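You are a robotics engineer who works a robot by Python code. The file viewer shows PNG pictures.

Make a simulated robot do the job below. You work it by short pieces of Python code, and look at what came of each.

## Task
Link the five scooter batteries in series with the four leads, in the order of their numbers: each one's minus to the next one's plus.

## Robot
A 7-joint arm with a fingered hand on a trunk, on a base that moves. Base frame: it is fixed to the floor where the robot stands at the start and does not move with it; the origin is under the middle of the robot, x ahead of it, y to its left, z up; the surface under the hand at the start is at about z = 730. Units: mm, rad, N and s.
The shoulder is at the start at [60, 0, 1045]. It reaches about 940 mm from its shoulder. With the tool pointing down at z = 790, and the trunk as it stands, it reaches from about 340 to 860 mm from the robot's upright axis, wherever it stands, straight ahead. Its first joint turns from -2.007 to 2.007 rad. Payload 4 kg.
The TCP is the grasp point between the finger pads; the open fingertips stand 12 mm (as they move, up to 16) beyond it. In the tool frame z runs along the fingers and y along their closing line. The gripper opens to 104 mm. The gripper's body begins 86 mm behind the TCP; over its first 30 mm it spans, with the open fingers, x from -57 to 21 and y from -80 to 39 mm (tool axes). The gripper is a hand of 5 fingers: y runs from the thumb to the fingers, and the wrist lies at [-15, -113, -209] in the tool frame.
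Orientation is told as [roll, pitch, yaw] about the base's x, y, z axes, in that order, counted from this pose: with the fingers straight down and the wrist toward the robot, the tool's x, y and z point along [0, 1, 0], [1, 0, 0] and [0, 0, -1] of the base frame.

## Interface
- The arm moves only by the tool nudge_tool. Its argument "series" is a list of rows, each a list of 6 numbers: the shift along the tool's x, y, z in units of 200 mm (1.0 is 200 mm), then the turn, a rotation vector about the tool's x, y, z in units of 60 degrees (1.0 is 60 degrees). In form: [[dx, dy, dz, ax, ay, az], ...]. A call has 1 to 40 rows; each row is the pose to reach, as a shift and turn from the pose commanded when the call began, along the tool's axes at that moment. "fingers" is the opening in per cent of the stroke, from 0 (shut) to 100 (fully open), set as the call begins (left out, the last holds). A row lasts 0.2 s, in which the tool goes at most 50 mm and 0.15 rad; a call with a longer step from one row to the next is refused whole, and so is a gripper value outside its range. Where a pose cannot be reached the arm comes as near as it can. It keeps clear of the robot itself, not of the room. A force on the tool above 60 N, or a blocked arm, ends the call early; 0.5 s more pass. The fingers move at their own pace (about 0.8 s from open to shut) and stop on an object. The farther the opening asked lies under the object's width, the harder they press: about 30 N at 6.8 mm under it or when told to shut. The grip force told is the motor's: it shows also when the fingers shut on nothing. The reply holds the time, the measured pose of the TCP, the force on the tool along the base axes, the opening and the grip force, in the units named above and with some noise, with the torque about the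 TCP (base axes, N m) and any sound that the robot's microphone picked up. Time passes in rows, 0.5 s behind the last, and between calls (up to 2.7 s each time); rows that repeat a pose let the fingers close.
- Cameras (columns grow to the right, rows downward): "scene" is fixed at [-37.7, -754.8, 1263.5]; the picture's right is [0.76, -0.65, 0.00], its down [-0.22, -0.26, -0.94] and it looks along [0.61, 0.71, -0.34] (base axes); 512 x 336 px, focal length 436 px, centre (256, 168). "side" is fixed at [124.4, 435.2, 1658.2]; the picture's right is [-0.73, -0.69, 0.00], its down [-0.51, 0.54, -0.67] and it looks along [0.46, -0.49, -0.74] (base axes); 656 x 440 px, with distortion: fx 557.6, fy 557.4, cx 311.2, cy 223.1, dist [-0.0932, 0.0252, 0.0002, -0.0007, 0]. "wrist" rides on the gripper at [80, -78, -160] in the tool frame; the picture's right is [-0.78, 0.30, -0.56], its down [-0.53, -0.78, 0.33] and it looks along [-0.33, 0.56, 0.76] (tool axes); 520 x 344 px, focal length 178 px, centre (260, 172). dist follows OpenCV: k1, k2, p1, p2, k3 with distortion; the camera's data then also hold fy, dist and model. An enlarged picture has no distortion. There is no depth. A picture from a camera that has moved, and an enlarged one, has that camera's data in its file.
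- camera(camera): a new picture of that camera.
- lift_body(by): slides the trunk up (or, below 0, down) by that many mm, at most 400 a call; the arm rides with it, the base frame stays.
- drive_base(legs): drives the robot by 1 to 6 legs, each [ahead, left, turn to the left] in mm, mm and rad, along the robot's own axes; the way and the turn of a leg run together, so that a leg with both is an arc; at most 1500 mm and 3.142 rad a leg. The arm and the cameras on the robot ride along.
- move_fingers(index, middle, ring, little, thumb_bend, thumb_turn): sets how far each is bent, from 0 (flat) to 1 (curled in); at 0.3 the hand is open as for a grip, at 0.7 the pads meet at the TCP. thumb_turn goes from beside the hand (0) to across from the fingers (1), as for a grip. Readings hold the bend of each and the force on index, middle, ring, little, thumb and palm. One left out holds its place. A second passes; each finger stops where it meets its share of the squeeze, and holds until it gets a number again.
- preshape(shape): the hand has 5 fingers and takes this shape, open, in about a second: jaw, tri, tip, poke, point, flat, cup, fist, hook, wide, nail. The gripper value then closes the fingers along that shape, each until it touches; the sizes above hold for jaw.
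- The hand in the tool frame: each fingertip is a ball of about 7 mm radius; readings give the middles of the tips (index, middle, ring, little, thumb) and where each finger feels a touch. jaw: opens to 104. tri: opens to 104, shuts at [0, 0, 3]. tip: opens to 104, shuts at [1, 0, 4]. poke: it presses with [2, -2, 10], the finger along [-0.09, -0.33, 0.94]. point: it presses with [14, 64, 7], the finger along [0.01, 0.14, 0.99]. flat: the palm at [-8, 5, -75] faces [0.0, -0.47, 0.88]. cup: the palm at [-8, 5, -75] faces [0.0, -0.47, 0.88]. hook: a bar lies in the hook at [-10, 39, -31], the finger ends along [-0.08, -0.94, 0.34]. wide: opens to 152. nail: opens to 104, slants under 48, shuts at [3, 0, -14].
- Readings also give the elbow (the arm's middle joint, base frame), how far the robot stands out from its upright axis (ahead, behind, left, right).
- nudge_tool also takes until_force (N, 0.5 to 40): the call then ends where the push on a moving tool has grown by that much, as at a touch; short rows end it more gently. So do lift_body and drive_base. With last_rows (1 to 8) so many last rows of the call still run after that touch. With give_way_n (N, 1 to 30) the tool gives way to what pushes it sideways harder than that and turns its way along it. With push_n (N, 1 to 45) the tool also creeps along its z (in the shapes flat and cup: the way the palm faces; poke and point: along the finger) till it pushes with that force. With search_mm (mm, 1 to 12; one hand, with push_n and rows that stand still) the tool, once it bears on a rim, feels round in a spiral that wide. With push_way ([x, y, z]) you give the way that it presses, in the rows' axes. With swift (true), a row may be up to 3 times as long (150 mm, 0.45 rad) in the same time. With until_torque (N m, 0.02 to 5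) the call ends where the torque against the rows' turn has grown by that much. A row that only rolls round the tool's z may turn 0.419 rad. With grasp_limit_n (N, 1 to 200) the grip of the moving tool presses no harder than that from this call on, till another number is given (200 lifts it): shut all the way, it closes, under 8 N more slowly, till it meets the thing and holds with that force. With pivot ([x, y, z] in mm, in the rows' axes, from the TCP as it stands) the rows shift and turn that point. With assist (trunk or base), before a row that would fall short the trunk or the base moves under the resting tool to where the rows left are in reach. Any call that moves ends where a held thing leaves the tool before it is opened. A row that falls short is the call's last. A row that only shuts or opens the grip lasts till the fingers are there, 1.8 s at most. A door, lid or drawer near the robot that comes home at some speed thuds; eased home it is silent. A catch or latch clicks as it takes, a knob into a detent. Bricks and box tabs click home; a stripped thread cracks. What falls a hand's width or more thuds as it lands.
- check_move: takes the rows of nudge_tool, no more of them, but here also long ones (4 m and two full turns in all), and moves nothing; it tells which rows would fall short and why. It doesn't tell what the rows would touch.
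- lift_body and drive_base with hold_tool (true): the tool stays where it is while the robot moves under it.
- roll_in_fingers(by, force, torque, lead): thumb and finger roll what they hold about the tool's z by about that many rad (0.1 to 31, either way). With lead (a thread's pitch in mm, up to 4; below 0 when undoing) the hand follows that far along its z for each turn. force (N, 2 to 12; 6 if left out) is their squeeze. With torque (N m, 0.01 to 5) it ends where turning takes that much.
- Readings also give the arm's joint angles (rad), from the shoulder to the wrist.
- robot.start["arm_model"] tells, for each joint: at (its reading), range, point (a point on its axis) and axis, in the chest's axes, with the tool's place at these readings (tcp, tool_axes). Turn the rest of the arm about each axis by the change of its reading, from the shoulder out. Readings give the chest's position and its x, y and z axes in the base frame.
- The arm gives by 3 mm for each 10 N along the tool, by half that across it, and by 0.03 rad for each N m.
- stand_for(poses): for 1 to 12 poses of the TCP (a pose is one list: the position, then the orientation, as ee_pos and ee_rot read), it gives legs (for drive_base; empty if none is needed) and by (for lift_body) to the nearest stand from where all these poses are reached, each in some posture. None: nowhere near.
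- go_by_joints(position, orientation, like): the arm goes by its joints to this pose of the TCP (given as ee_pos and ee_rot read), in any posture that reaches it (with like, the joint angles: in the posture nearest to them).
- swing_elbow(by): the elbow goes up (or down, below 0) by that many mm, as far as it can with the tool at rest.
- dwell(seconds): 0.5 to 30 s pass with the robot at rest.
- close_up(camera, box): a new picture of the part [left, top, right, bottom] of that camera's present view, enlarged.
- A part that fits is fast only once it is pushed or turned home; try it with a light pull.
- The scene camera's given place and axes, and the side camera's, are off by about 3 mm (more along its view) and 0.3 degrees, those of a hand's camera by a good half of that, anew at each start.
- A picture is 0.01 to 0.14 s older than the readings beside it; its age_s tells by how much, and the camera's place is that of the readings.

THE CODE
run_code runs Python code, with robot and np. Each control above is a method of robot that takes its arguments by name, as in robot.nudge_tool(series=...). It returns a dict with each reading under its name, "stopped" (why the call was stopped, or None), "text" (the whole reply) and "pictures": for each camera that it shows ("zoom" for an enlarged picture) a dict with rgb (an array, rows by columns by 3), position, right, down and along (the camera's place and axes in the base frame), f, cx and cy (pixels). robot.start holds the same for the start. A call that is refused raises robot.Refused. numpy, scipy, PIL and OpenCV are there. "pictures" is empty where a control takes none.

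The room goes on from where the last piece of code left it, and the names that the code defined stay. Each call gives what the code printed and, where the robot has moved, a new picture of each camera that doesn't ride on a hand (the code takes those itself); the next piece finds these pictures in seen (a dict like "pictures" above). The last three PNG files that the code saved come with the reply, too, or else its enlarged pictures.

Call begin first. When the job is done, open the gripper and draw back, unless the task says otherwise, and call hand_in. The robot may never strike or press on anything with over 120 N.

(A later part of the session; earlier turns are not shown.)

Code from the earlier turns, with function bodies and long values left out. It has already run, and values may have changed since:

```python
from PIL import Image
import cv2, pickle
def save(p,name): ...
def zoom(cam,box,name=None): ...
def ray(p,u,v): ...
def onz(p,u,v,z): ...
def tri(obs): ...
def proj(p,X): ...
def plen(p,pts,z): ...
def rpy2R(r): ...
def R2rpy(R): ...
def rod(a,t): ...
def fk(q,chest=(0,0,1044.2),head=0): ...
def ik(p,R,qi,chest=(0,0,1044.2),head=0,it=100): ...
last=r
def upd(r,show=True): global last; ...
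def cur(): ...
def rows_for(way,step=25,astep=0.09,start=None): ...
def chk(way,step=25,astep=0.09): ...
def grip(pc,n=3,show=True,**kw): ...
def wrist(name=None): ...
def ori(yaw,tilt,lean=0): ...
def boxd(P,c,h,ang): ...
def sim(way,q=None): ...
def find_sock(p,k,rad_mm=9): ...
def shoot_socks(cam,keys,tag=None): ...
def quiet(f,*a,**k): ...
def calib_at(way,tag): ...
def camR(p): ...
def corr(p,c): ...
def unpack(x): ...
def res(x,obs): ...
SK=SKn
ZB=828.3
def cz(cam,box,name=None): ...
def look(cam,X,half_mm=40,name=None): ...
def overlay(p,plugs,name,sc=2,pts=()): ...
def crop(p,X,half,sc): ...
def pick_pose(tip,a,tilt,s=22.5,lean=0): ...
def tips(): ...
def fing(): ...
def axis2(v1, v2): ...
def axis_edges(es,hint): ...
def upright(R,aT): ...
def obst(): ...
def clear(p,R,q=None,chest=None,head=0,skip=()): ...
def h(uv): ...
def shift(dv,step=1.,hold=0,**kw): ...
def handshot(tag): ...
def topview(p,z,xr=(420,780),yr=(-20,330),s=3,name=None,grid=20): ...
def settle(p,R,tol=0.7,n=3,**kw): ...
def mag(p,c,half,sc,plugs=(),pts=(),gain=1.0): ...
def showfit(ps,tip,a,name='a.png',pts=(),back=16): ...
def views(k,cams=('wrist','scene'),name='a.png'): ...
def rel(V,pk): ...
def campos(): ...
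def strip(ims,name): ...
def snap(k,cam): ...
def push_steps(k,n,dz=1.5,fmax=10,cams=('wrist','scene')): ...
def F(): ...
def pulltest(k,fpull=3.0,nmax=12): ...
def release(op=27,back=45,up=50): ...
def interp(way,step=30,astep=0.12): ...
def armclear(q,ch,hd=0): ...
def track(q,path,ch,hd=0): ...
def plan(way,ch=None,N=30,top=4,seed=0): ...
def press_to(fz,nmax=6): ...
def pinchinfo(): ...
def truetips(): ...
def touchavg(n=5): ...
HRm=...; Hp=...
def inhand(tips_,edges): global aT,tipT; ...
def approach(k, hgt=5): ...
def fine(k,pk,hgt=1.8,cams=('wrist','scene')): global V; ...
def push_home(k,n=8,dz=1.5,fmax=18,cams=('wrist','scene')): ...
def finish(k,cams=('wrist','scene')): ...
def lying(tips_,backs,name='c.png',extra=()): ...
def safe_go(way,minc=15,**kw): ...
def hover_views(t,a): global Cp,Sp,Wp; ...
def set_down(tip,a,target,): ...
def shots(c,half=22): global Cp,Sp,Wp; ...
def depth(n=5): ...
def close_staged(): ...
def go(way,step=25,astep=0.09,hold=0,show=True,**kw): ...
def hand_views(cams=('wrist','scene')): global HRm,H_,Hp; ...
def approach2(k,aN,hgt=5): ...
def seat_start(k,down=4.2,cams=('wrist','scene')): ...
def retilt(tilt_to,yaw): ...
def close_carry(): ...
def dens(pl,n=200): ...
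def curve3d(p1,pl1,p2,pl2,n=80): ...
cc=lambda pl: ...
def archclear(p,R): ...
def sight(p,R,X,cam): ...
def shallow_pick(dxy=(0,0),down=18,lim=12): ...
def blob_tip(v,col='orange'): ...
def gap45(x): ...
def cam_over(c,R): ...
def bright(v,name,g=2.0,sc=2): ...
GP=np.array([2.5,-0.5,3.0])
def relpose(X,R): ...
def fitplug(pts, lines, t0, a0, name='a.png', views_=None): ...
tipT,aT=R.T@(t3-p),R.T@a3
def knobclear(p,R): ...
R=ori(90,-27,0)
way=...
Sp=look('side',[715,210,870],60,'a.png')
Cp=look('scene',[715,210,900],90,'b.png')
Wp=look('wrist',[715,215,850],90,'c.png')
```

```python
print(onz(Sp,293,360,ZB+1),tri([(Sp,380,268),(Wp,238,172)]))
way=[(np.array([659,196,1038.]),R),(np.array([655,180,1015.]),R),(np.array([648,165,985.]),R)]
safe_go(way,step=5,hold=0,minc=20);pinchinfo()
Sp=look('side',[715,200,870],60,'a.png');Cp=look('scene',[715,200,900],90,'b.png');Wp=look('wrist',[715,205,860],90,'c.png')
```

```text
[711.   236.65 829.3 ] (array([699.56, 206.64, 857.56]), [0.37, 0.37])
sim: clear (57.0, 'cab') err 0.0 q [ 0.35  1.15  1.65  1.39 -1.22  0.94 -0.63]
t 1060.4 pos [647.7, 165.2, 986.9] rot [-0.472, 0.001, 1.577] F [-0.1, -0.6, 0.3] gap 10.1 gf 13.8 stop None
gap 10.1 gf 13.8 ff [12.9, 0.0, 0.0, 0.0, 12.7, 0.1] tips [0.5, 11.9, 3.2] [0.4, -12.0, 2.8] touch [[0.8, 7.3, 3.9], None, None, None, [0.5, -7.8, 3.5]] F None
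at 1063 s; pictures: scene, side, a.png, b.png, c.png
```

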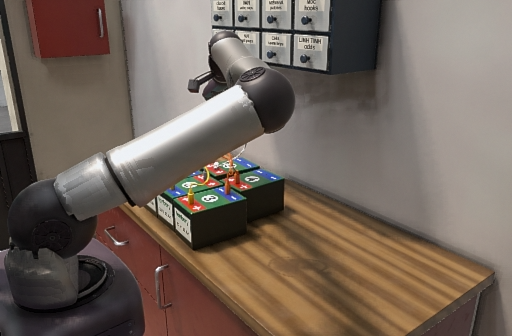

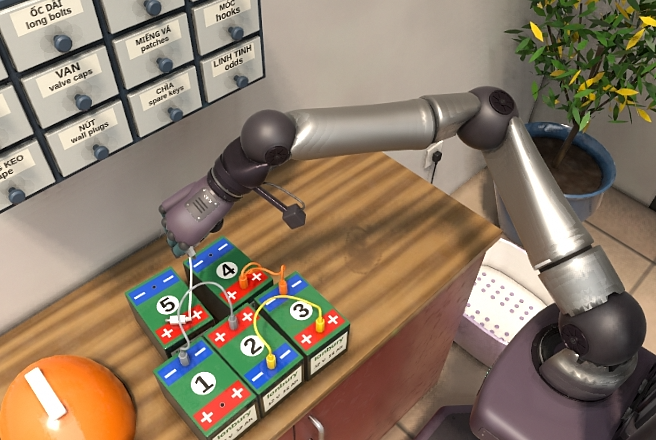

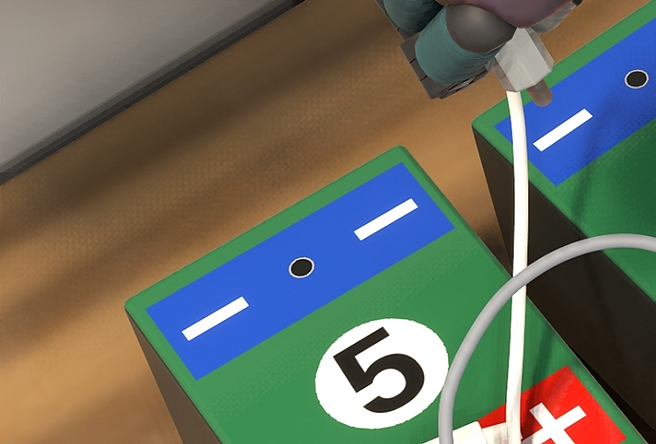

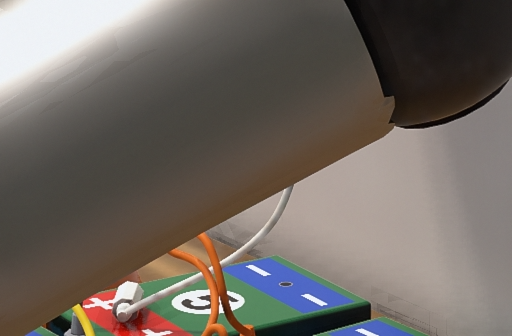

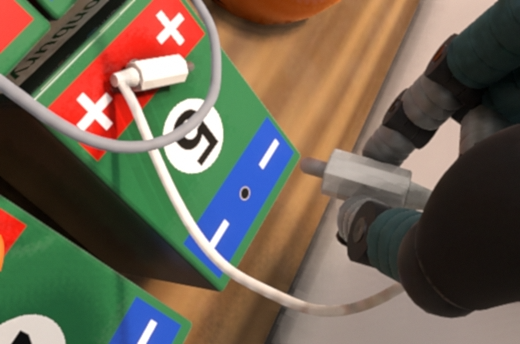

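```python
def w2shot(n='a.png'):
    global Sp,Wp
    Sp=look('side',[695,195,850],75,None);Wp=look('wrist',[695,195,850],90,None)
    Image.fromarray(np.hstack([Sp['rgb'],cv2.resize(Wp['rgb'],(671,444))])).save(n)
way=[(np.array([690,168,975.]),ori(92,-32,0))]
print(clear(*way[0]),knobclear(*way[0]))
safe_go(way,step=4,hold=2,minc=20);pinchinfo();w2shot('a.png')
```

```text
(60.2, 'cab') 61
sim: clear (60.2, 'cab') err 0.0 q [ 0.3   1.2   1.62  1.29 -1.25  0.89 -0.77]
t 1065.6 pos [691.3, 167.5, 973.3] rot [-0.557, -0.001, 1.601] F [0.5, -0.5, 0.0] gap 10.1 gf 14.0 stop None
gap 10.1 gf 14.0 ff [12.8, 0.0, 0.0, 0.0, 12.8, 0.1] tips [0.5, 11.9, 3.2] [0.4, -12.0, 2.8] touch [[1.2, 7.0, 4.5], None, None, None, [-0.1, -6.9, 2.5]] F [0.32, -0.35, -0.07]
at 1066 s; pictures: scene, side, a.png
```

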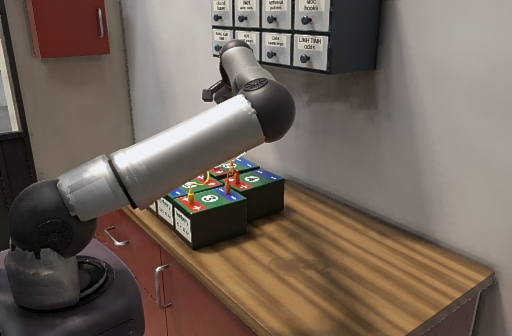

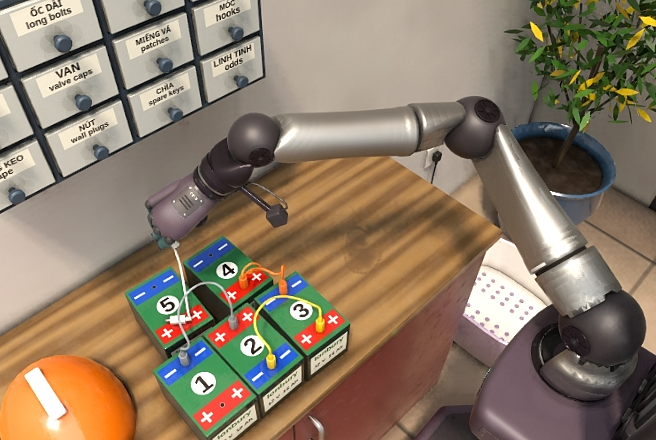

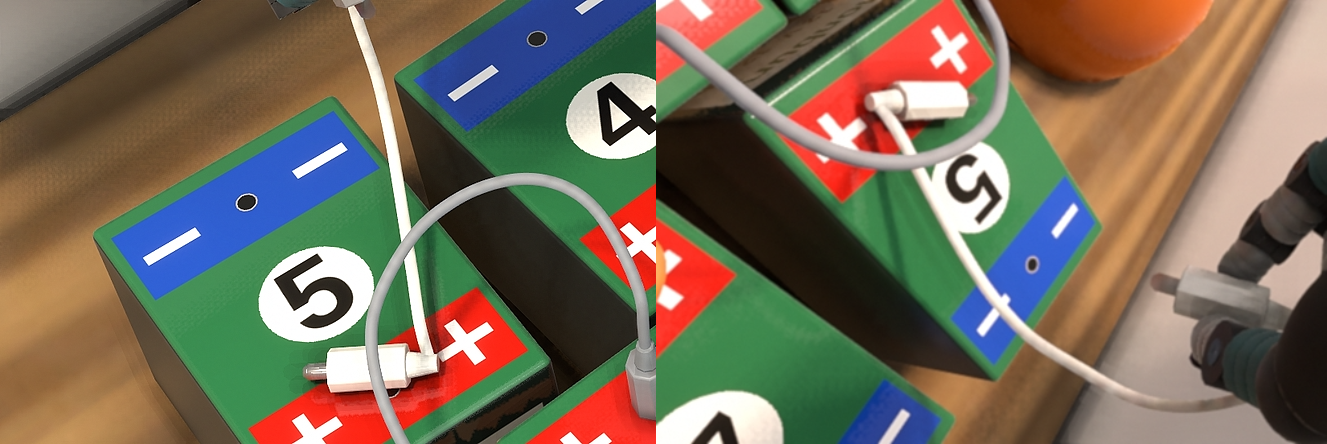

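```python
R=ori(90,-27,0)
way=[(np.array([692,195,1020.]),R),(np.array([685,225,1060.]),R),(np.array([682,256,1083.]),R),(np.array([682,260,1081.]),R),(np.array([682,262,1072.]),R),(np.array([676,240,1067.]),R),(np.array([667,214,1056.]),R)]
for w in way: print(clear(*w),knobclear(*w))
safe_go(way,step=7,hold=0,minc=20);pinchinfo();w2shot('a.png')
```

```text
(35.2, 'cab') 33
(31.4, 'cab') 31
(36.7, 'cab') 44
(37.0, 'cab') 42
(37.1, 'cab') 41
(41.5, 'cab') 41
(48.5, 'cab') 45
sim: clear (29.3, 'cab') err 0.0001 q [ 0.12  1.08  1.65  1.06 -1.16  1.09 -0.71]
t 1073.1 pos [665.3, 214.3, 1056.6] rot [-0.477, 0.0, 1.573] F [-0.9, -0.1, -0.4] gap 10.1 gf 13.7 stop None
gap 10.1 gf 13.7 ff [12.7, 0.0, 0.0, 0.0, 12.8, 0.1] tips [0.5, 11.9, 3.2] [0.4, -12.0, 2.8] touch [[0.3, 7.5, 4.0], None, None, None, [0.4, -7.3, 4.0]] F None
at 1075 s; pictures: scene, side, a.png
```

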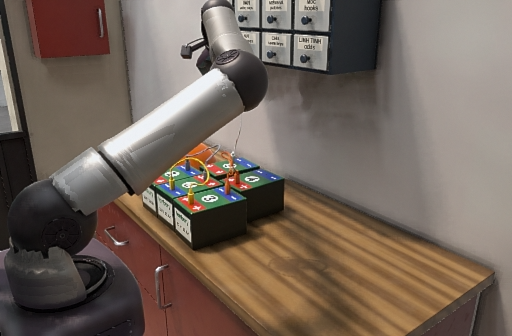

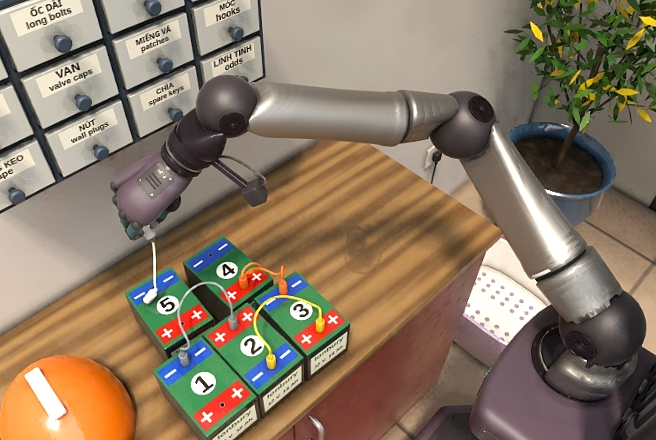

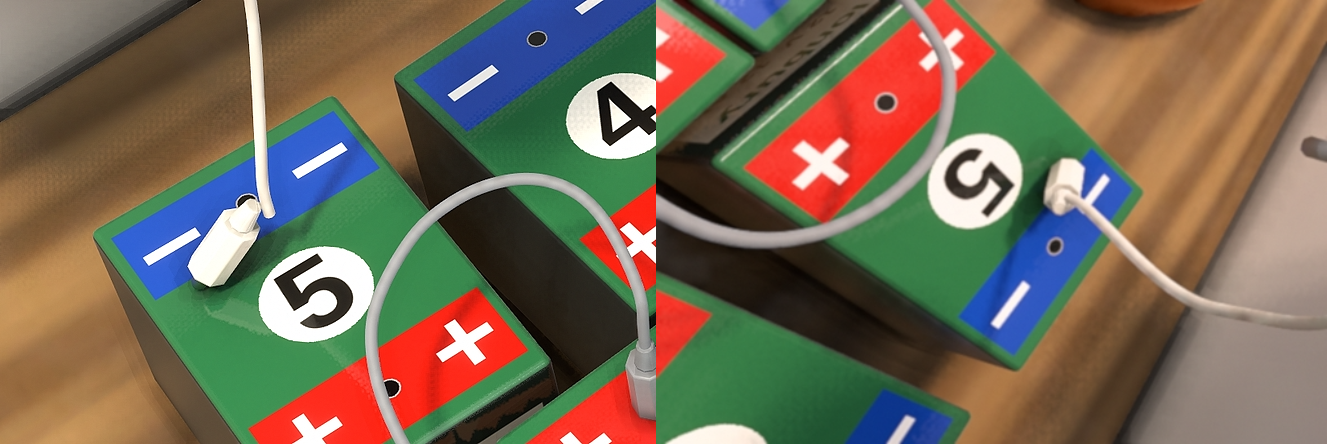

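```python
way=[(np.array([667,200,1043.]),R),(np.array([672,190,1028.]),R),(np.array([686,182,1012.]),ori(90,-30))]
for w in way: print(clear(*w),knobclear(*w))
safe_go(way,step=4,hold=0,minc=20);pinchinfo();w2shot('a.png')
```

```text
(48.5, 'cab') 46
(47.8, 'cab') 46
(46.8, 'cab') 45
sim: clear (46.8, 'cab') err 0.0 q [ 0.24  1.13  1.63  1.2  -1.2   0.97 -0.73]
t 1081.3 pos [685.5, 182.6, 1011.2] rot [-0.519, 0.002, 1.573] F [0.2, -0.8, -0.9] gap 10.3 gf 13.6 stop None
gap 10.3 gf 13.6 ff [12.6, 0.1, 0.1, 0.0, 12.5, 0.0] tips [0.5, 11.9, 3.2] [0.0, -12.2, 1.5] touch [[-0.1, 7.8, 3.6], None, None, None, [-0.7, -6.2, 2.4]] F None
at 1083 s; pictures: scene, side, a.png
```

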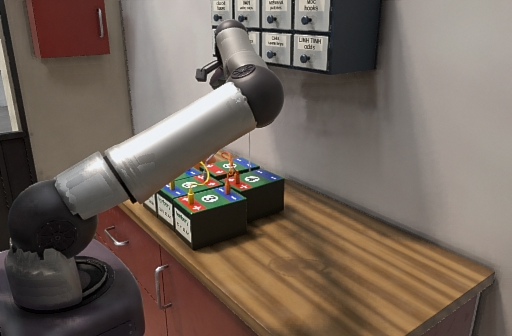

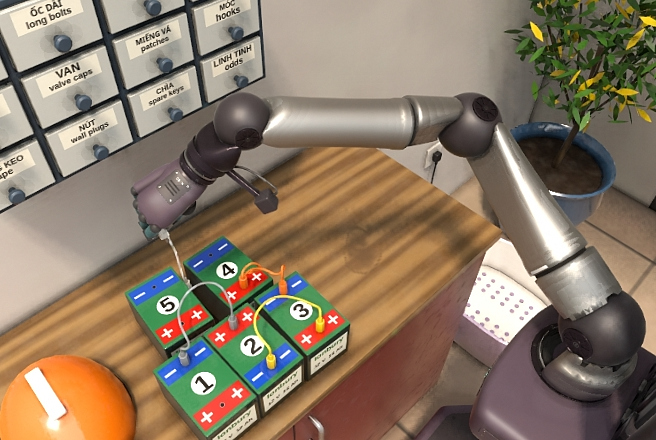

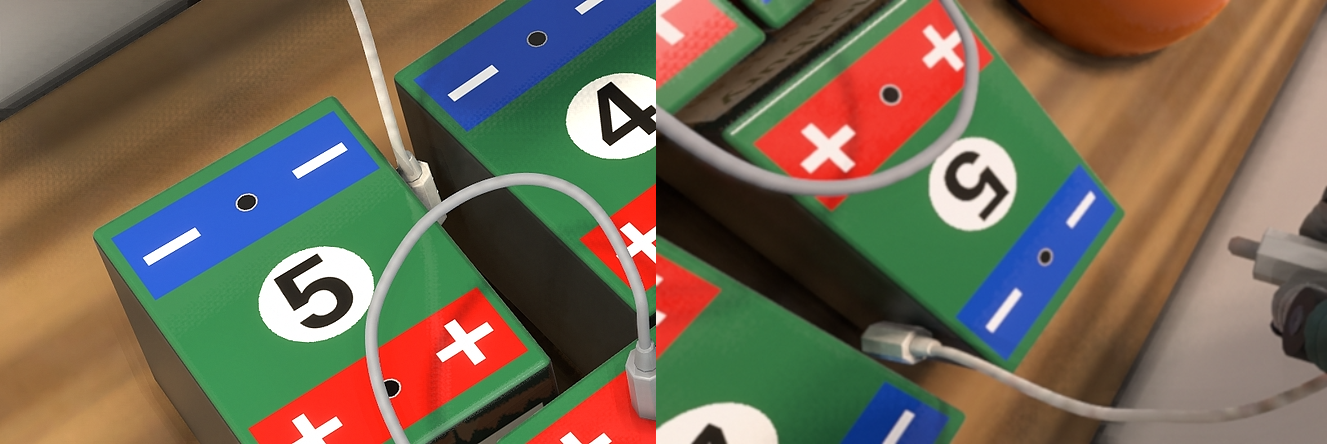

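```python
p,R=cur()
Wp=look('wrist',p+R@GP,28);S2=look('side',p+R@GP,25)
showfit([Wp,S2],p+R@tipT,R@aT,'a.png',truetips(),back=22);depth(3)
```

```text
touch [[4.0, 8.0, 3.9], [4.1, -6.8, 3.0]] u 0.51 gap 11.3 gf 14.2 F [-0.48, -0.44, -0.07]
at 1090 s; pictures: scene, side, a.png
```

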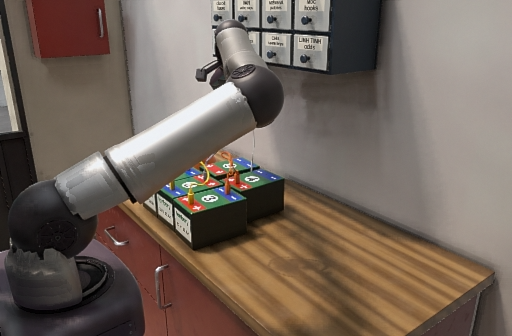

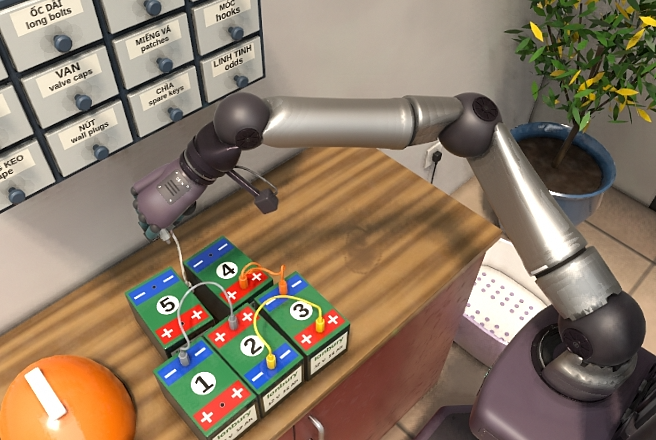

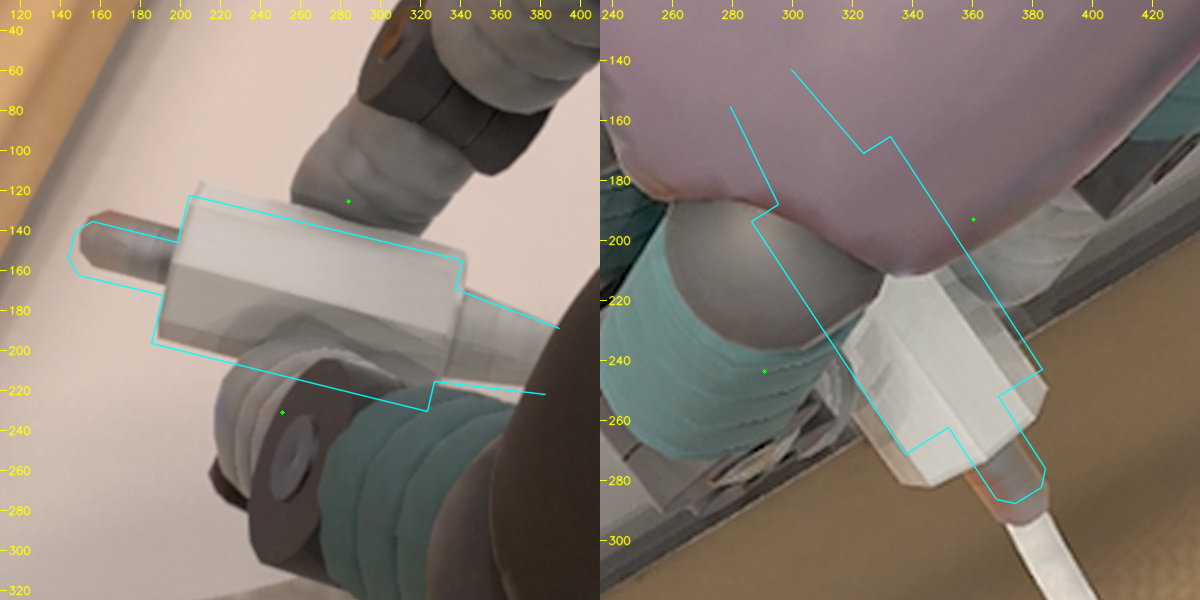

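```python
pinchinfo();print(last['bend'])
p,R=cur()
Wp=look('wrist',p+R@GP,28);S2=look('side',p+R@GP,25)
showfit([Wp,S2],p+R@tipT,R@aT,'a.png',truetips(),back=22)
w2shot('b.png')
```

```text
gap 11.3 gf 14.2 ff [12.3, 0.0, 0.0, 0.0, 12.2, 0.1] tips [3.2, 12.3, 4.0] [4.6, -11.8, 2.6] touch [[4.5, 7.8, 3.9], None, None, None, [3.9, -6.9, 2.6]] F [-0.48, -0.44, -0.07]
[0.66, 1.0, 1.0, 1.0, 0.66, 1.0]
at 1096 s; pictures: a.png, b.png
```

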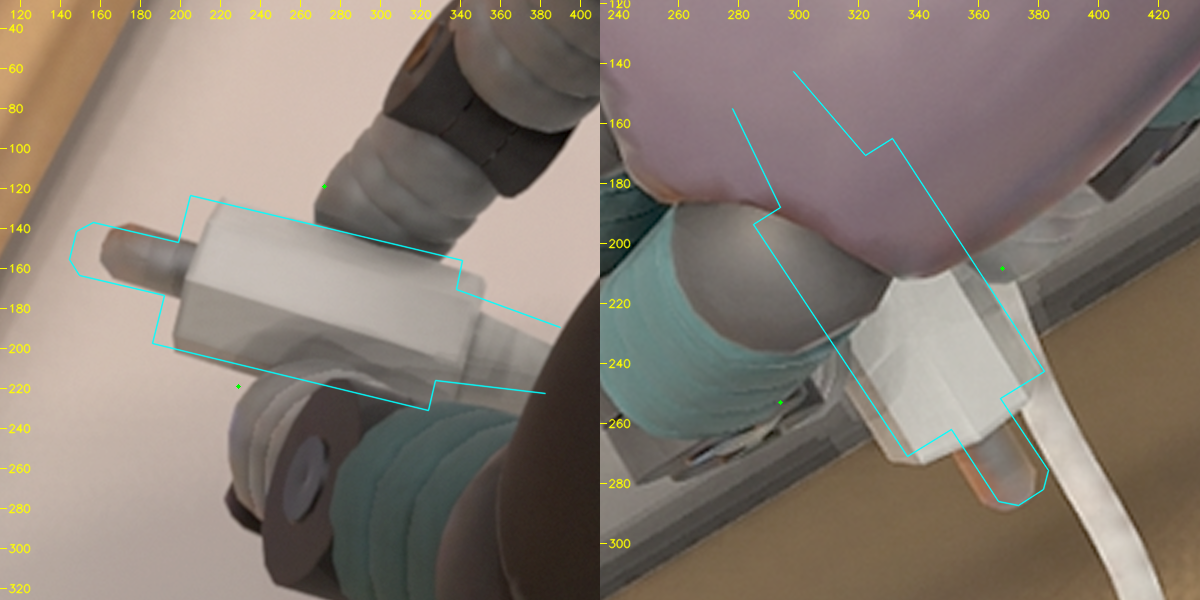

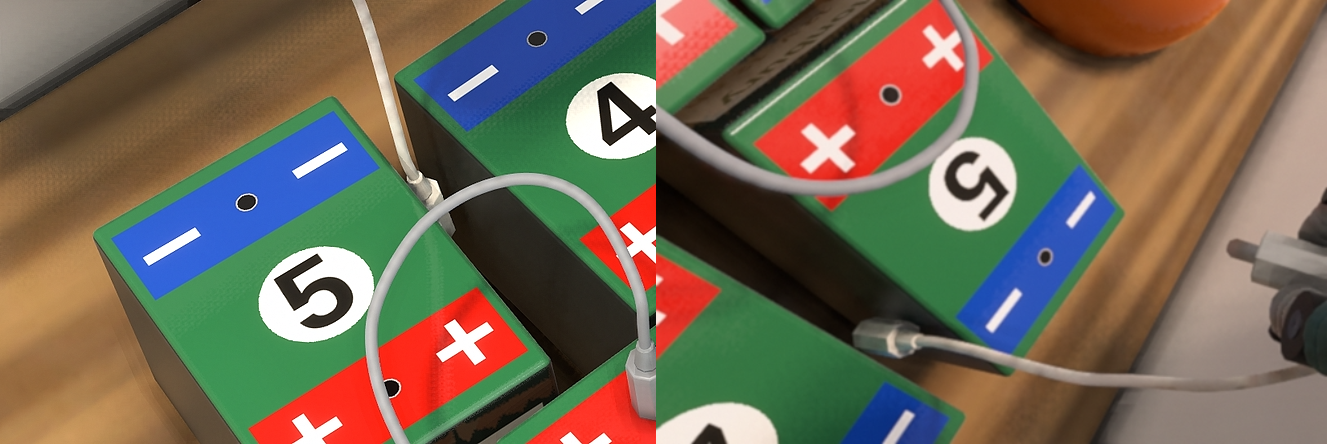

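```python
R9=ori(90,-30)
wa=[(np.array([680,160,1088.]),R9),(np.array([662,20,1088.]),R9),(np.array([662,15,1012.]),R9)]
def wd(psi): return [(np.array([668,35,1005.]),ori(45,-35)),(np.array([683,50,1000.]),ori(psi+5,-42)),(np.array([682,110,960.]),ori(psi,-50)),(np.array([678,175,912.]),ori(psi,-55)),(np.array([672,212,872.]),ori(psi,-55)),(np.array([641,217,860.]),ori(psi,-55)),(np.array([640,217,842.]),ori(psi,-55))]
for w in wa+wd(0): print(w[0],clear(*w),knobclear(*w),archclear(*w))
for ch_ in ([46,-148,986],[46,-148,1080],[46,0,1000],[46,100,1000]):
  for psi in (0,-8):
    print('chest',ch_,'psi',psi)
    o_=plan(wd(psi)[1:],ch=ch_,N=10,top=1)
```

```text
[ 680.  160. 1088.] (34.9, 'cab') 25 {'gray': 170, 'yellow': 228, 'orange': 188}
[ 662.   20. 1088.] (42.4, 'cab') 42 {'gray': 209, 'yellow': 231, 'orange': 189}
[ 662.   15. 1012.] (56.1, 'cab') 59 {'gray': 157, 'yellow': 177, 'orange': 130}
[ 668.   35. 1005.] (44.0, 'cab') 50 {'gray': 144, 'yellow': 169, 'orange': 125}
[ 683.   50. 1000.] (22.3, 'cab') 36 {'gray': 135, 'yellow': 165, 'orange': 116}
[682. 110. 960.] (62.0, 'cab') 88 {'gray': 68, 'yellow': 133, 'orange': 76}
[678. 175. 912.] (78.0, 'plug1-') 131 {'gray': 14, 'yellow': 130, 'orange': 87}
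[672. 212. 872.] (39.8, 'bat5') 177 {'gray': 15, 'yellow': 142, 'orange': 116}
[641. 217. 860.] (9.1, 'plug1-') 197 {'gray': 2, 'yellow': 124, 'orange': 116}
[640. 217. 842.] (5.6, 'plug1-') 214 {'gray': 7, 'yellow': 127, 'orange': 119}
chest [46, -148, 986] psi 0
current posture True 12 / 12 margin 0.23 clear 108 jump 0.17 [-0.72  1.4   0.76  0.53 -1.79  1.76  0.74]
5 margin 0.25 clear 109 jump 0.17 [-0.22  0.77  0.72  1.18 -1.44  1.41  0.73] [-0.76  1.36  0.55  0.53 -1.59  1.71  0.75]
chest [46, -148, 986] psi -8
current posture False 8 / 12 margin 0 clear 97 jump 0.3 [-0.86  1.56  0.69  0.06 -1.8   1.77  0.39]
chest [46, -148, 1080] psi 0
current posture True 12 / 12 margin 0.16 clear 113 jump 0.25 [-0.75  1.57  0.74  0.43 -1.81  1.69  0.82]
1 margin 0.16 clear 103 jump 0.25 [-1.26  1.46 -1.68  1.29  0.91  0.95 -0.23] [-1.11  1.77 -1.78  0.43  0.74  1.48  0.46]
chest [46, -148, 1080] psi -8
current posture False 8 / 12 margin 0 clear 103 jump 0.3 [-0.87  1.7   0.7   0.06 -1.78  1.71  0.51]
chest [46, 0, 1000] psi 0
current posture True 12 / 12 margin 0.3 clear 113 jump 0.1 [-0.29  1.16  0.82  1.25 -1.8   1.7   1.04]
7 margin 0.84 clear 113 jump 0.07 [-0.67  0.53 -0.44  1.5  -0.83  0.75  0.51] [-0.97  1.04 -0.42  1.25 -0.86  1.1   0.89]
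chest [46, 0, 1000] psi -8
current posture True 12 / 12 margin 0.22 clear 99 jump 0.1 [-0.34  1.21  0.79  1.11 -1.74  1.78  1.04]
7 margin 0.73 clear 99 jump 0.08 [-0.69  0.59 -0.47  1.41 -0.77  0.88  0.56] [-0.95  1.1  -0.43  1.11 -0.75  1.24  0.86]
chest [46, 100, 1000] psi 0
current posture True 12 / 12 margin 0.38 clear 113 jump 0.11 [-0.04  1.07  0.85  1.52 -1.86  1.62  1.11]
5 margin 0.56 clear 113 jump 0.1 [ 0.37  0.52  0.71  1.6  -1.42  0.93  0.66] [-0.2   0.95  0.57  1.52 -1.67  1.44  1.14]
chest [46, 100, 1000] psi -8
current posture True 12 / 12 margin 0.3 clear 99 jump 0.1 [-0.09  1.11  0.83  1.4  -1.79  1.7   1.12]
7 margin 0.85 clear 99 jump 0.08 [-0.58  0.53 -0.56  1.52 -0.75  0.68  0.44] [-0.94  1.   -0.56  1.4  -0.79  0.99  0.91]
at 1096 s; pictures: none, as the robot has not moved
```

```python
safe_go(wa[:1],step=6,minc=20,until_force=3);pinchinfo()
assert last['stopped'] is None
safe_go(wa[1:],step=9,minc=20);pinchinfo()
way=[(np.array([666,32,1003.]),ori(45,-35,-5)),(np.array([676,45,985.]),ori(0,-42))]
for w in way: print(clear(*w),knobclear(*w))
safe_go(way,step=8,astep=0.08,minc=20,hold=1);pinchinfo();print(last['joint angles'])
Cp=look('scene',[690,20,860],150,'a.png');Sp=look('side',[690,20,850],120,'b.png')
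```

```text
sim: clear (33.4, 'cab') err 0.0 q [ 0.25  1.05  1.72  1.09 -1.13  1.12 -0.79]
t 1100.0 pos [679.8, 159.0, 1089.4] rot [-0.523, -0.004, 1.57] F [-0.2, -0.5, -0.6] gap 10.3 gf 14.2 stop None
gap 10.3 gf 14.2 ff [12.6, 0.0, 0.0, 0.0, 12.7, 0.1] tips [0.5, 11.7, 3.6] [-0.2, -13.7, 2.9] touch [[1.2, 7.4, 4.0], None, None, None, [-1.0, -8.2, 3.2]] F None
sim: clear (36.5, 'cab') err 0.0 q [ 0.7   1.2   1.82  1.48 -1.12  1.03 -0.88]
t 1106.3 pos [661.8, 14.3, 1009.7] rot [-0.523, -0.004, 1.57] F [0.1, 0.5, -0.1] gap 10.1 gf 14.3 stop None
gap 10.1 gf 14.3 ff [12.8, 0.0, 0.0, 0.0, 12.8, 0.0] tips [1.0, 11.8, 3.9] [0.5, -11.4, 2.2] touch [[1.0, 7.7, 4.4], None, None, None, [0.3, -7.0, 2.5]] F None
(50.1, 'cab') 59
(36.3, 'cab') 52
sim: clear (36.3, 'cab') err 0.0001 q [-0.11  0.9   1.    1.17 -1.65  1.62  0.8 ]
t 1111.4 pos [676.9, 46.8, 986.6] rot [-0.738, -0.005, 0.002] F [0.1, 0.5, 0.2] gap 10.1 gf 14.2 stop None
gap 10.1 gf 14.2 ff [12.5, 0.0, 0.0, 0.0, 12.4, 0.0] tips [0.9, 10.8, 3.8] [0.5, -11.4, 2.2] touch [[1.3, 6.0, 4.7], None, None, None, [0.3, -7.8, 2.6]] F None
[-0.101, 0.902, 1.023, 1.171, -1.67, 1.627, 0.801]
at 1113 s; pictures: scene, side, a.png, b.png
```

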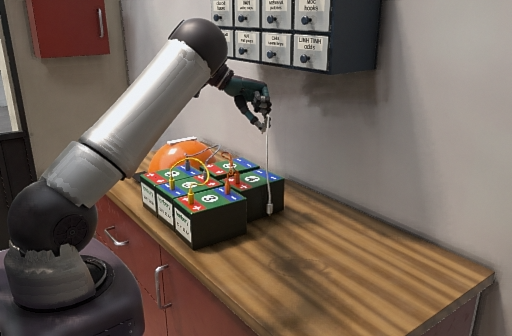

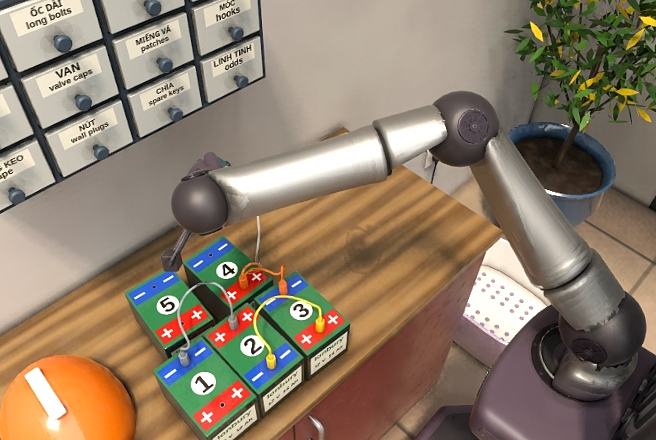

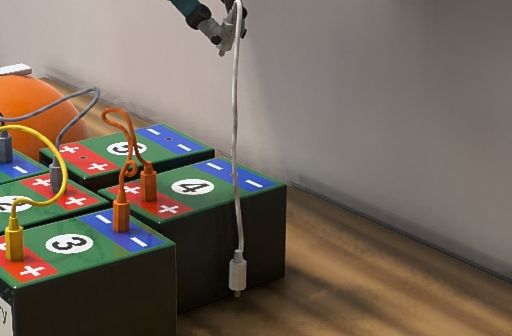

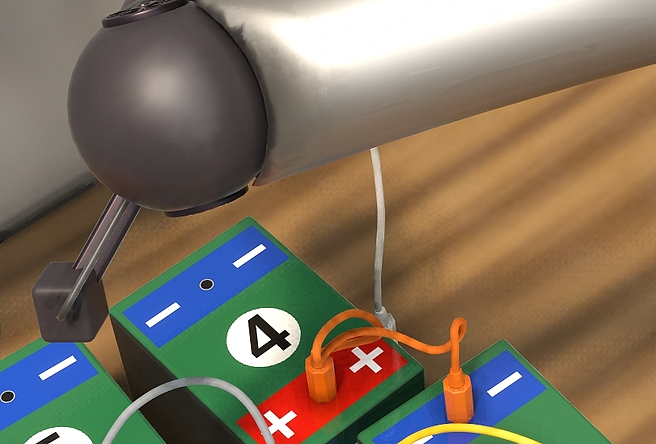

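```python
r=upd(robot.drive_base(legs=[[0,150,0]],hold_tool=True));pinchinfo()
print(r['robot x, y, heading'],r['joint angles'],r['elbow'],r['chest position'])
o_=plan([cur()]+wd(-8)[2:],N=8,top=2)
sim(wd(-8)[2:])
```

```text
t 1119.8 pos [675.5, 48.0, 987.6] rot [-0.735, -0.001, 0.0] F [-0.3, 0.4, 0.2] gap 10.1 gf 14.1 stop None
gap 10.1 gf 14.1 ff [12.5, 0.1, 0.0, 0.1, 12.5, 0.0] tips [0.9, 12.4, 3.6] [0.5, -11.4, 2.2] touch [[0.8, 7.4, 3.6], None, None, None, [-0.5, -7.0, 2.7]] F None
[41.9, 2.7, 0.002] [0.332, 0.764, 1.117, 1.478, -1.646, 1.428, 0.78] [333.0, -76.9, 1235.0] [47.0, 1.9, 981.6]
current posture True 12 / 12 margin 0.18 clear 99 jump 0.12 [-0.31  1.2   0.86  1.12 -1.78  1.82  1.02]
7 margin 0.72 clear 99 jump 0.1 [-0.68  0.53 -0.45  1.48 -0.81  0.84  0.55] [-0.94  1.06 -0.41  1.12 -0.78  1.26  0.85]
1 margin 0.68 clear 95 jump 0.11 [-1.16  1.22 -1.69  1.48  0.84  0.85 -0.5 ] [-1.28  1.69 -1.73  1.12  0.72  1.24  0.11]
sim: clear (9.8, 'bat5') err 0.0001 q [-0.31  1.2   0.86  1.12 -1.78  1.82  1.02]
at 1120 s; pictures: scene, side
```

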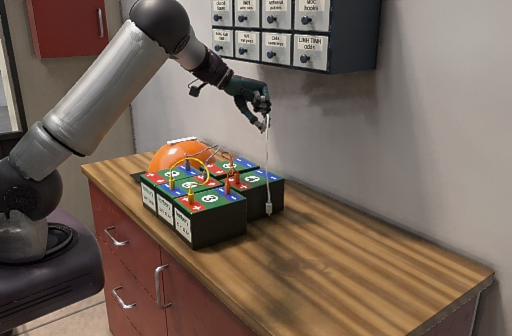

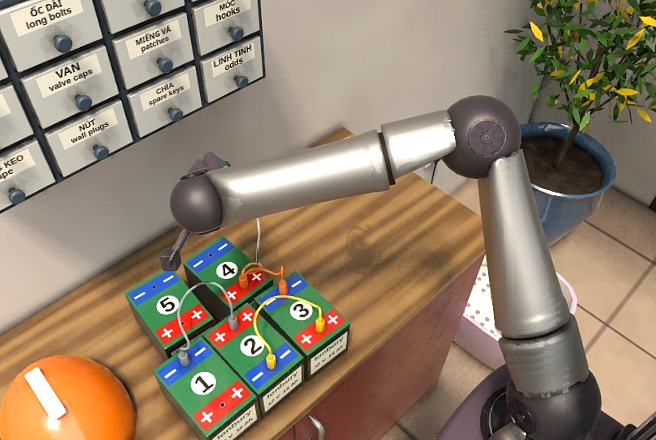

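```python
r=upd(robot.swing_elbow(by=100));print(r['elbow'],r['joint angles'])
W=wd(-7)[2:5]
W[2]=(np.array([674,208,876.]),ori(-7,-55))
for w in W: print(clear(*w),archclear(*w))
safe_go(W,step=6,astep=0.05,minc=15,hold=2,until_force=3);pinchinfo();print(last['joint angles'])
Cp=look('scene',[670,100,830],110,'a.png');Sp=look('side',[670,130,850],100,'b.png');Wp=look('wrist',[650,200,860],70,'c.png')
```

```text
t 1122.5 pos [675.2, 47.8, 987.4] rot [-0.734, -0.001, 0.002] F [1.0, 0.0, -0.4] gap 10.1 gf 14.4 stop None
[263.4, 56.7, 1289.0] [-0.337, 0.496, 0.037, 1.478, -1.08, 0.97, 0.677]
(60.3, 'cab') {'gray': 68, 'yellow': 138, 'orange': 76}
(76.7, 'helmet') {'gray': 16, 'yellow': 135, 'orange': 88}
(35.2, 'helmet') {'gray': 17, 'yellow': 146, 'orange': 114}
sim: clear (35.2, 'helmet') err 0.0001 q [-0.66  1.02  0.02  1.02 -1.14  1.42  0.85]
t 1131.2 pos [675.5, 207.9, 875.6] rot [-0.96, 0.0, -0.124] F [1.2, -0.4, 0.2] gap 10.0 gf 14.3 stop None
gap 10.0 gf 14.3 ff [12.7, 0.0, 0.0, 0.0, 12.7, 0.0] tips [0.9, 12.4, 3.6] [0.5, -11.4, 2.2] touch [[1.0, 7.5, 3.4], None, None, None, [0.0, -7.2, 2.2]] F [-0.5, 0.13, -0.47]
[-0.675, 1.016, -0.007, 1.021, -1.115, 1.405, 0.841]
at 1132 s; pictures: scene, side, a.png, b.png, c.png
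```

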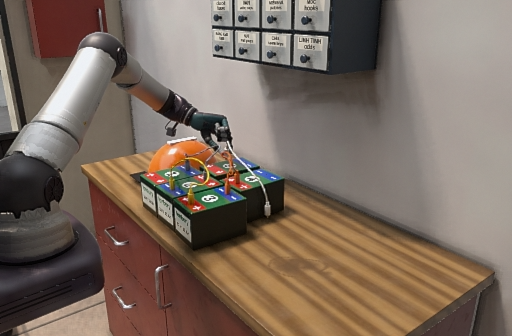

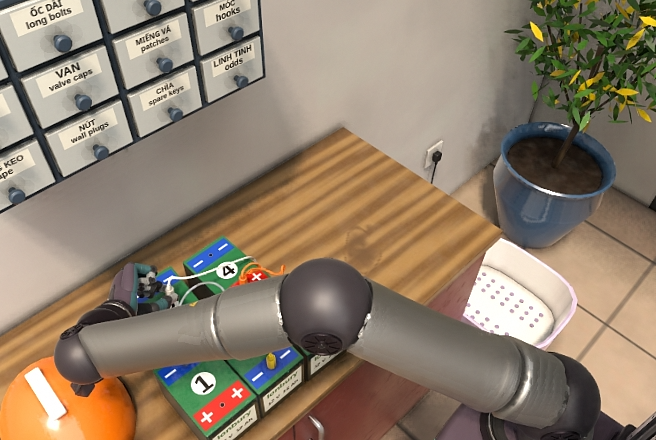

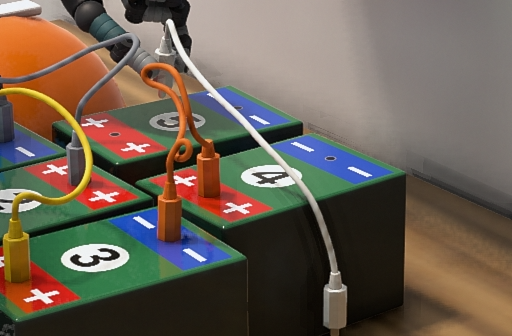

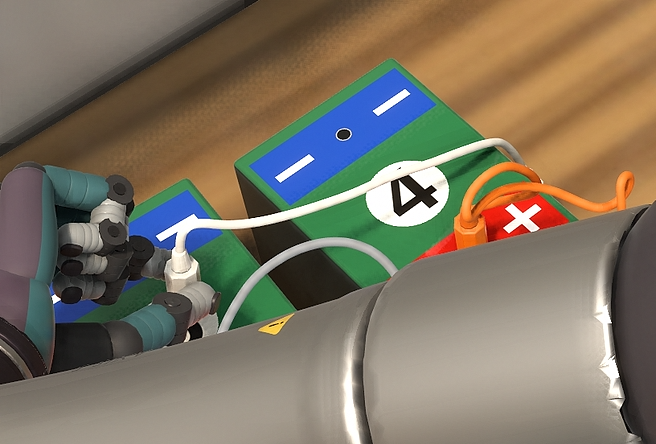

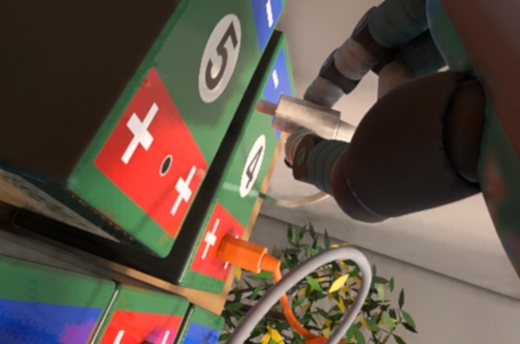

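```python
shift([-12,6,-8],step=3,hold=3,until_force=3)
H_=hand_views(('wrist','scene','side'))
```

```text
t 1133.5 pos [663.7, 214.4, 866.4] rot [-0.96, 0.0, -0.124] F [0.4, -0.6, -0.4] gap 10.0 gf 14.1 stop None
at 1134 s; pictures: scene, side, a.png
```

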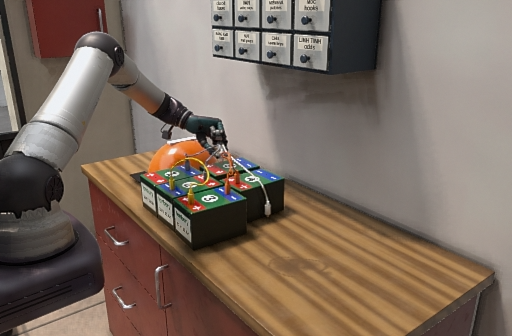

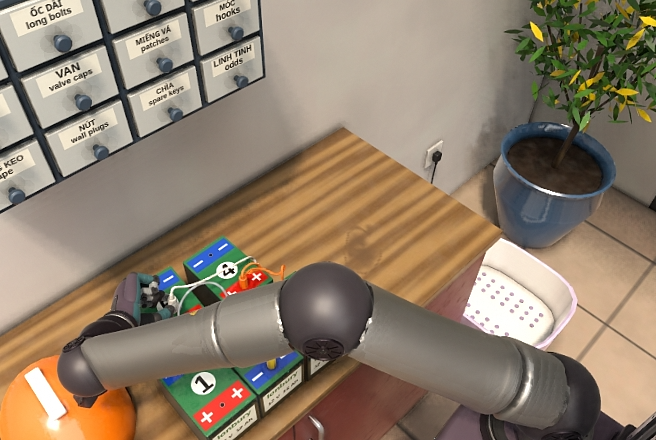

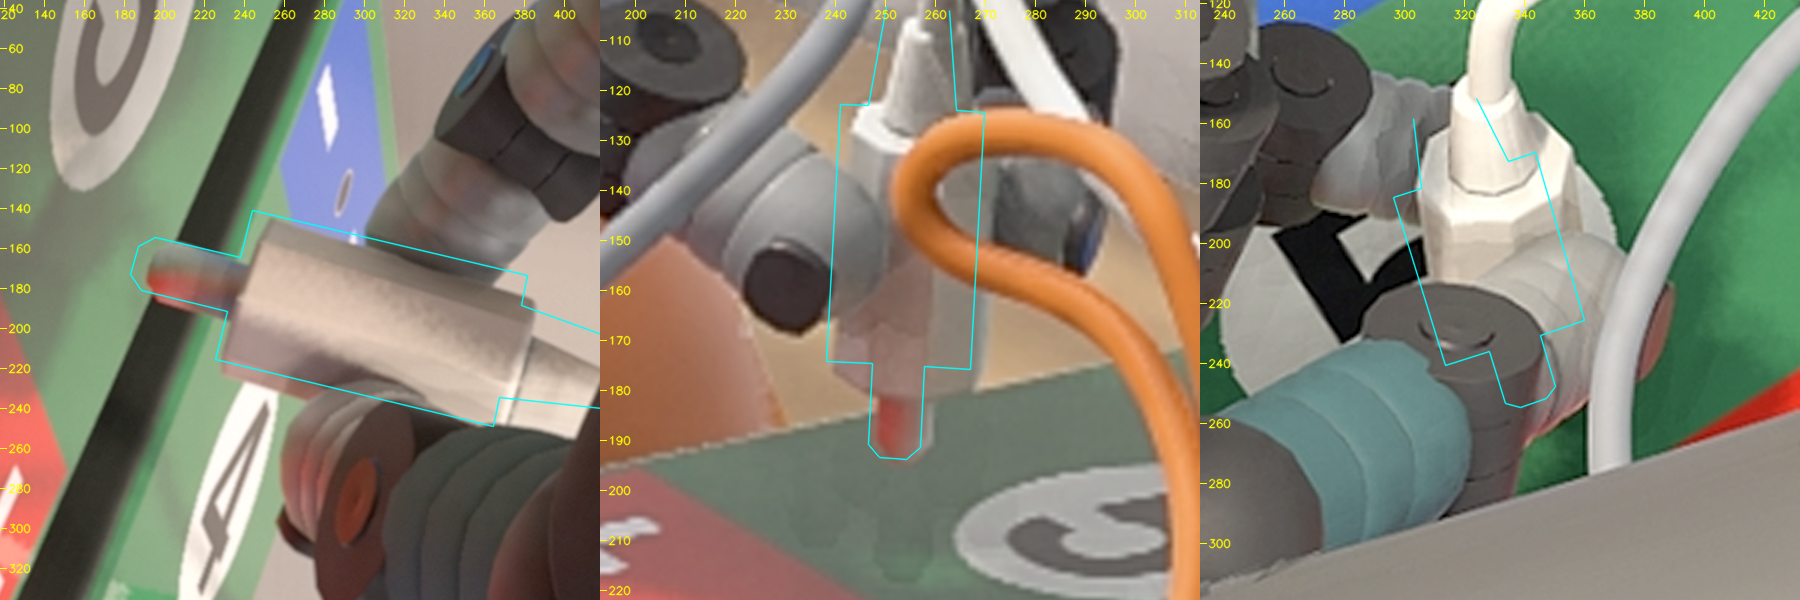

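```python
t4,a4=fitplug([(H_[0],191,174,0),(H_[1],253.5,194.5,0),(H_[1],258.7,105,45.5),(H_[2],327,147,45.5)],
  [(H_[0],(252,148),(385,184)),(H_[0],(238,182),(377,218)),(H_[1],(271,142),(269,178))],Hp+HRm@tipT,HRm@aT,'b.png',H_)
tipT,aT=HRm.T@(t4-Hp),HRm.T@a4;print(tipT,aT,'u',(tipT-aT*(tipT@aT))@np.array([-aT[2],0,aT[0]]))
Ri=upright(HRm,aT);print(R2rpy(Ri))
for h in (8,0,-9.5):
    w=(SK['5+']+[0,0,h]-Ri@tipT,Ri);print(h,clear(*w),archclear(*w))
```

```text
tip [660.17 212.29 841.65] a [-0.05  0.07 -1.  ] res [-0.2 -0.  -0.1  0.3 -0.1  0.2  0.2 -0.1  0.1 -0.2  0.2 -0.2  0.4 -0.4  0.1]
[18.82 -3.24 16.27] [ 0.85 -0.05  0.52] u 4.165285935017656
[-1.03 -0.05 -0.12]
8 (12.4, 'plug1-') {'gray': 7, 'yellow': 130, 'orange': 121}
0 (11.5, 'plug1-') {'gray': 12, 'yellow': 133, 'orange': 123}
-9.5 (5.5, 'helmet') {'gray': 19, 'yellow': 136, 'orange': 125}
at 1134 s; pictures: b.png
```

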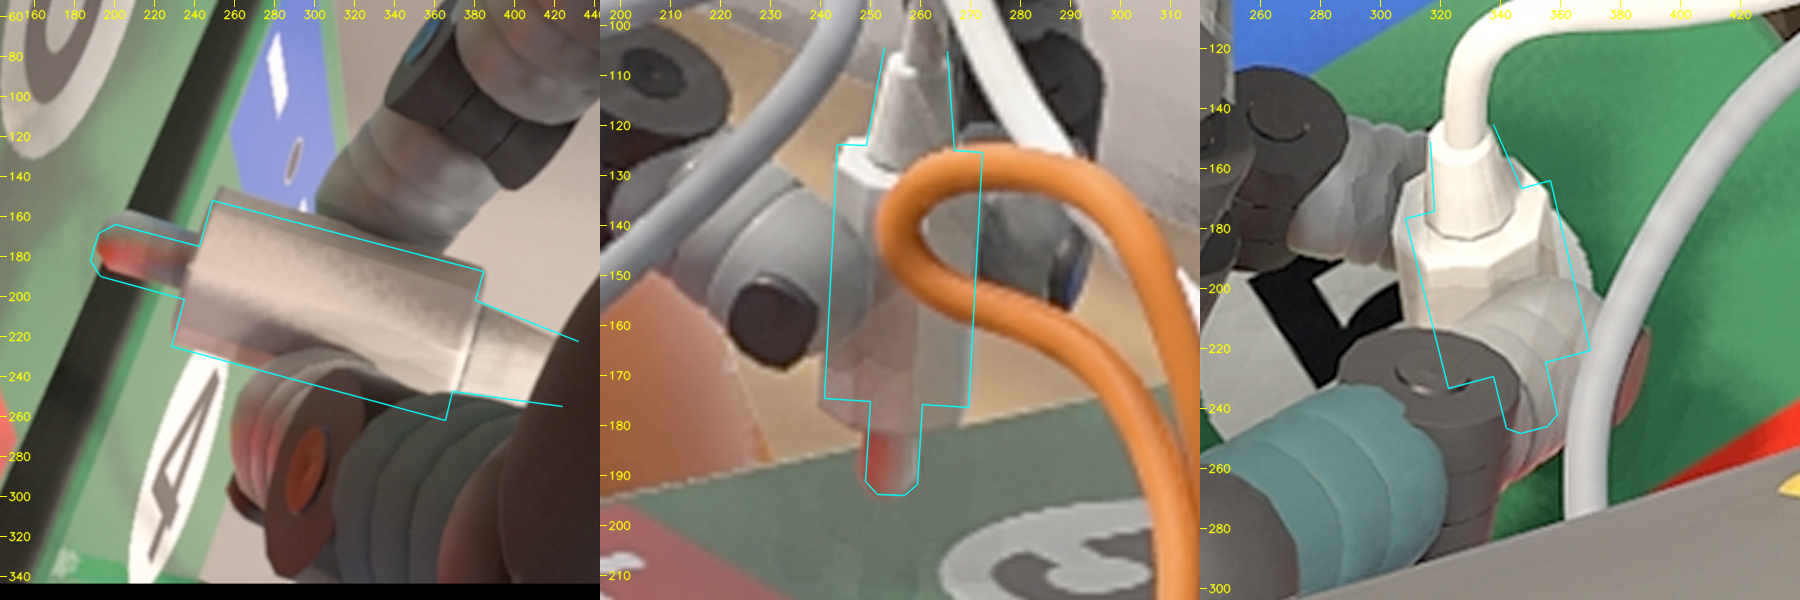

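```python
midT=tipT-22.5*aT
R2=ori(-3,31.5);print((R2@aT).round(3))
way=[(np.array([685,190,885.]),ori(-6,-35)),(np.array([698,160,878.]),ori(-4,0)),(np.array([702,147.3,846.])-R2@midT,R2)]
for w in way: print(clear(*w),archclear(*w))
safe_go(way,step=7,astep=0.07,minc=10,hold=2,until_force=3);pinchinfo()
p,R=cur();c=p+R@midT;print(c,last['joint angles'])
Wp=look('wrist',c,25);Sp=look('side',c,25);Cp=look('scene',c,25)
showfit([Wp,Sp,Cp],p+R@tipT,R@aT,'a.png',back=22)
look('scene',[720,30,800],90,'b.png');
```

```text
[-0.    1.    0.01]
(57.3, 'bat5') {'gray': 17, 'yellow': 139, 'orange': 103}
(54.7, 'bat5') {'gray': 23, 'yellow': 115, 'orange': 72}
(26.4, 'bat4') {'gray': 48, 'yellow': 92, 'orange': 28}
sim: clear (26.4, 'bat4') err 0.0001 q [ 0.47  0.83  0.76  1.63 -0.5   0.14  0.61]
t 1139.1 pos [703.5, 146.0, 851.4] rot [0.55, 0.0, -0.053] F [0.4, 0.6, 0.0] gap 9.9 gf 14.1 stop None
gap 9.9 gf 14.1 ff [12.7, 0.1, 0.0, 0.1, 12.7, 0.1] tips [0.9, 12.4, 3.6] [0.5, -11.4, 2.2] touch [[1.1, 7.6, 4.2], None, None, None, [0.3, -6.3, 2.6]] F [0.2, 0.88, 0.1]
[701.59 148.19 847.24] [0.471, 0.819, 0.759, 1.63, -0.485, 0.143, 0.602]
at 1139 s; pictures: scene, side, a.png, b.png
```

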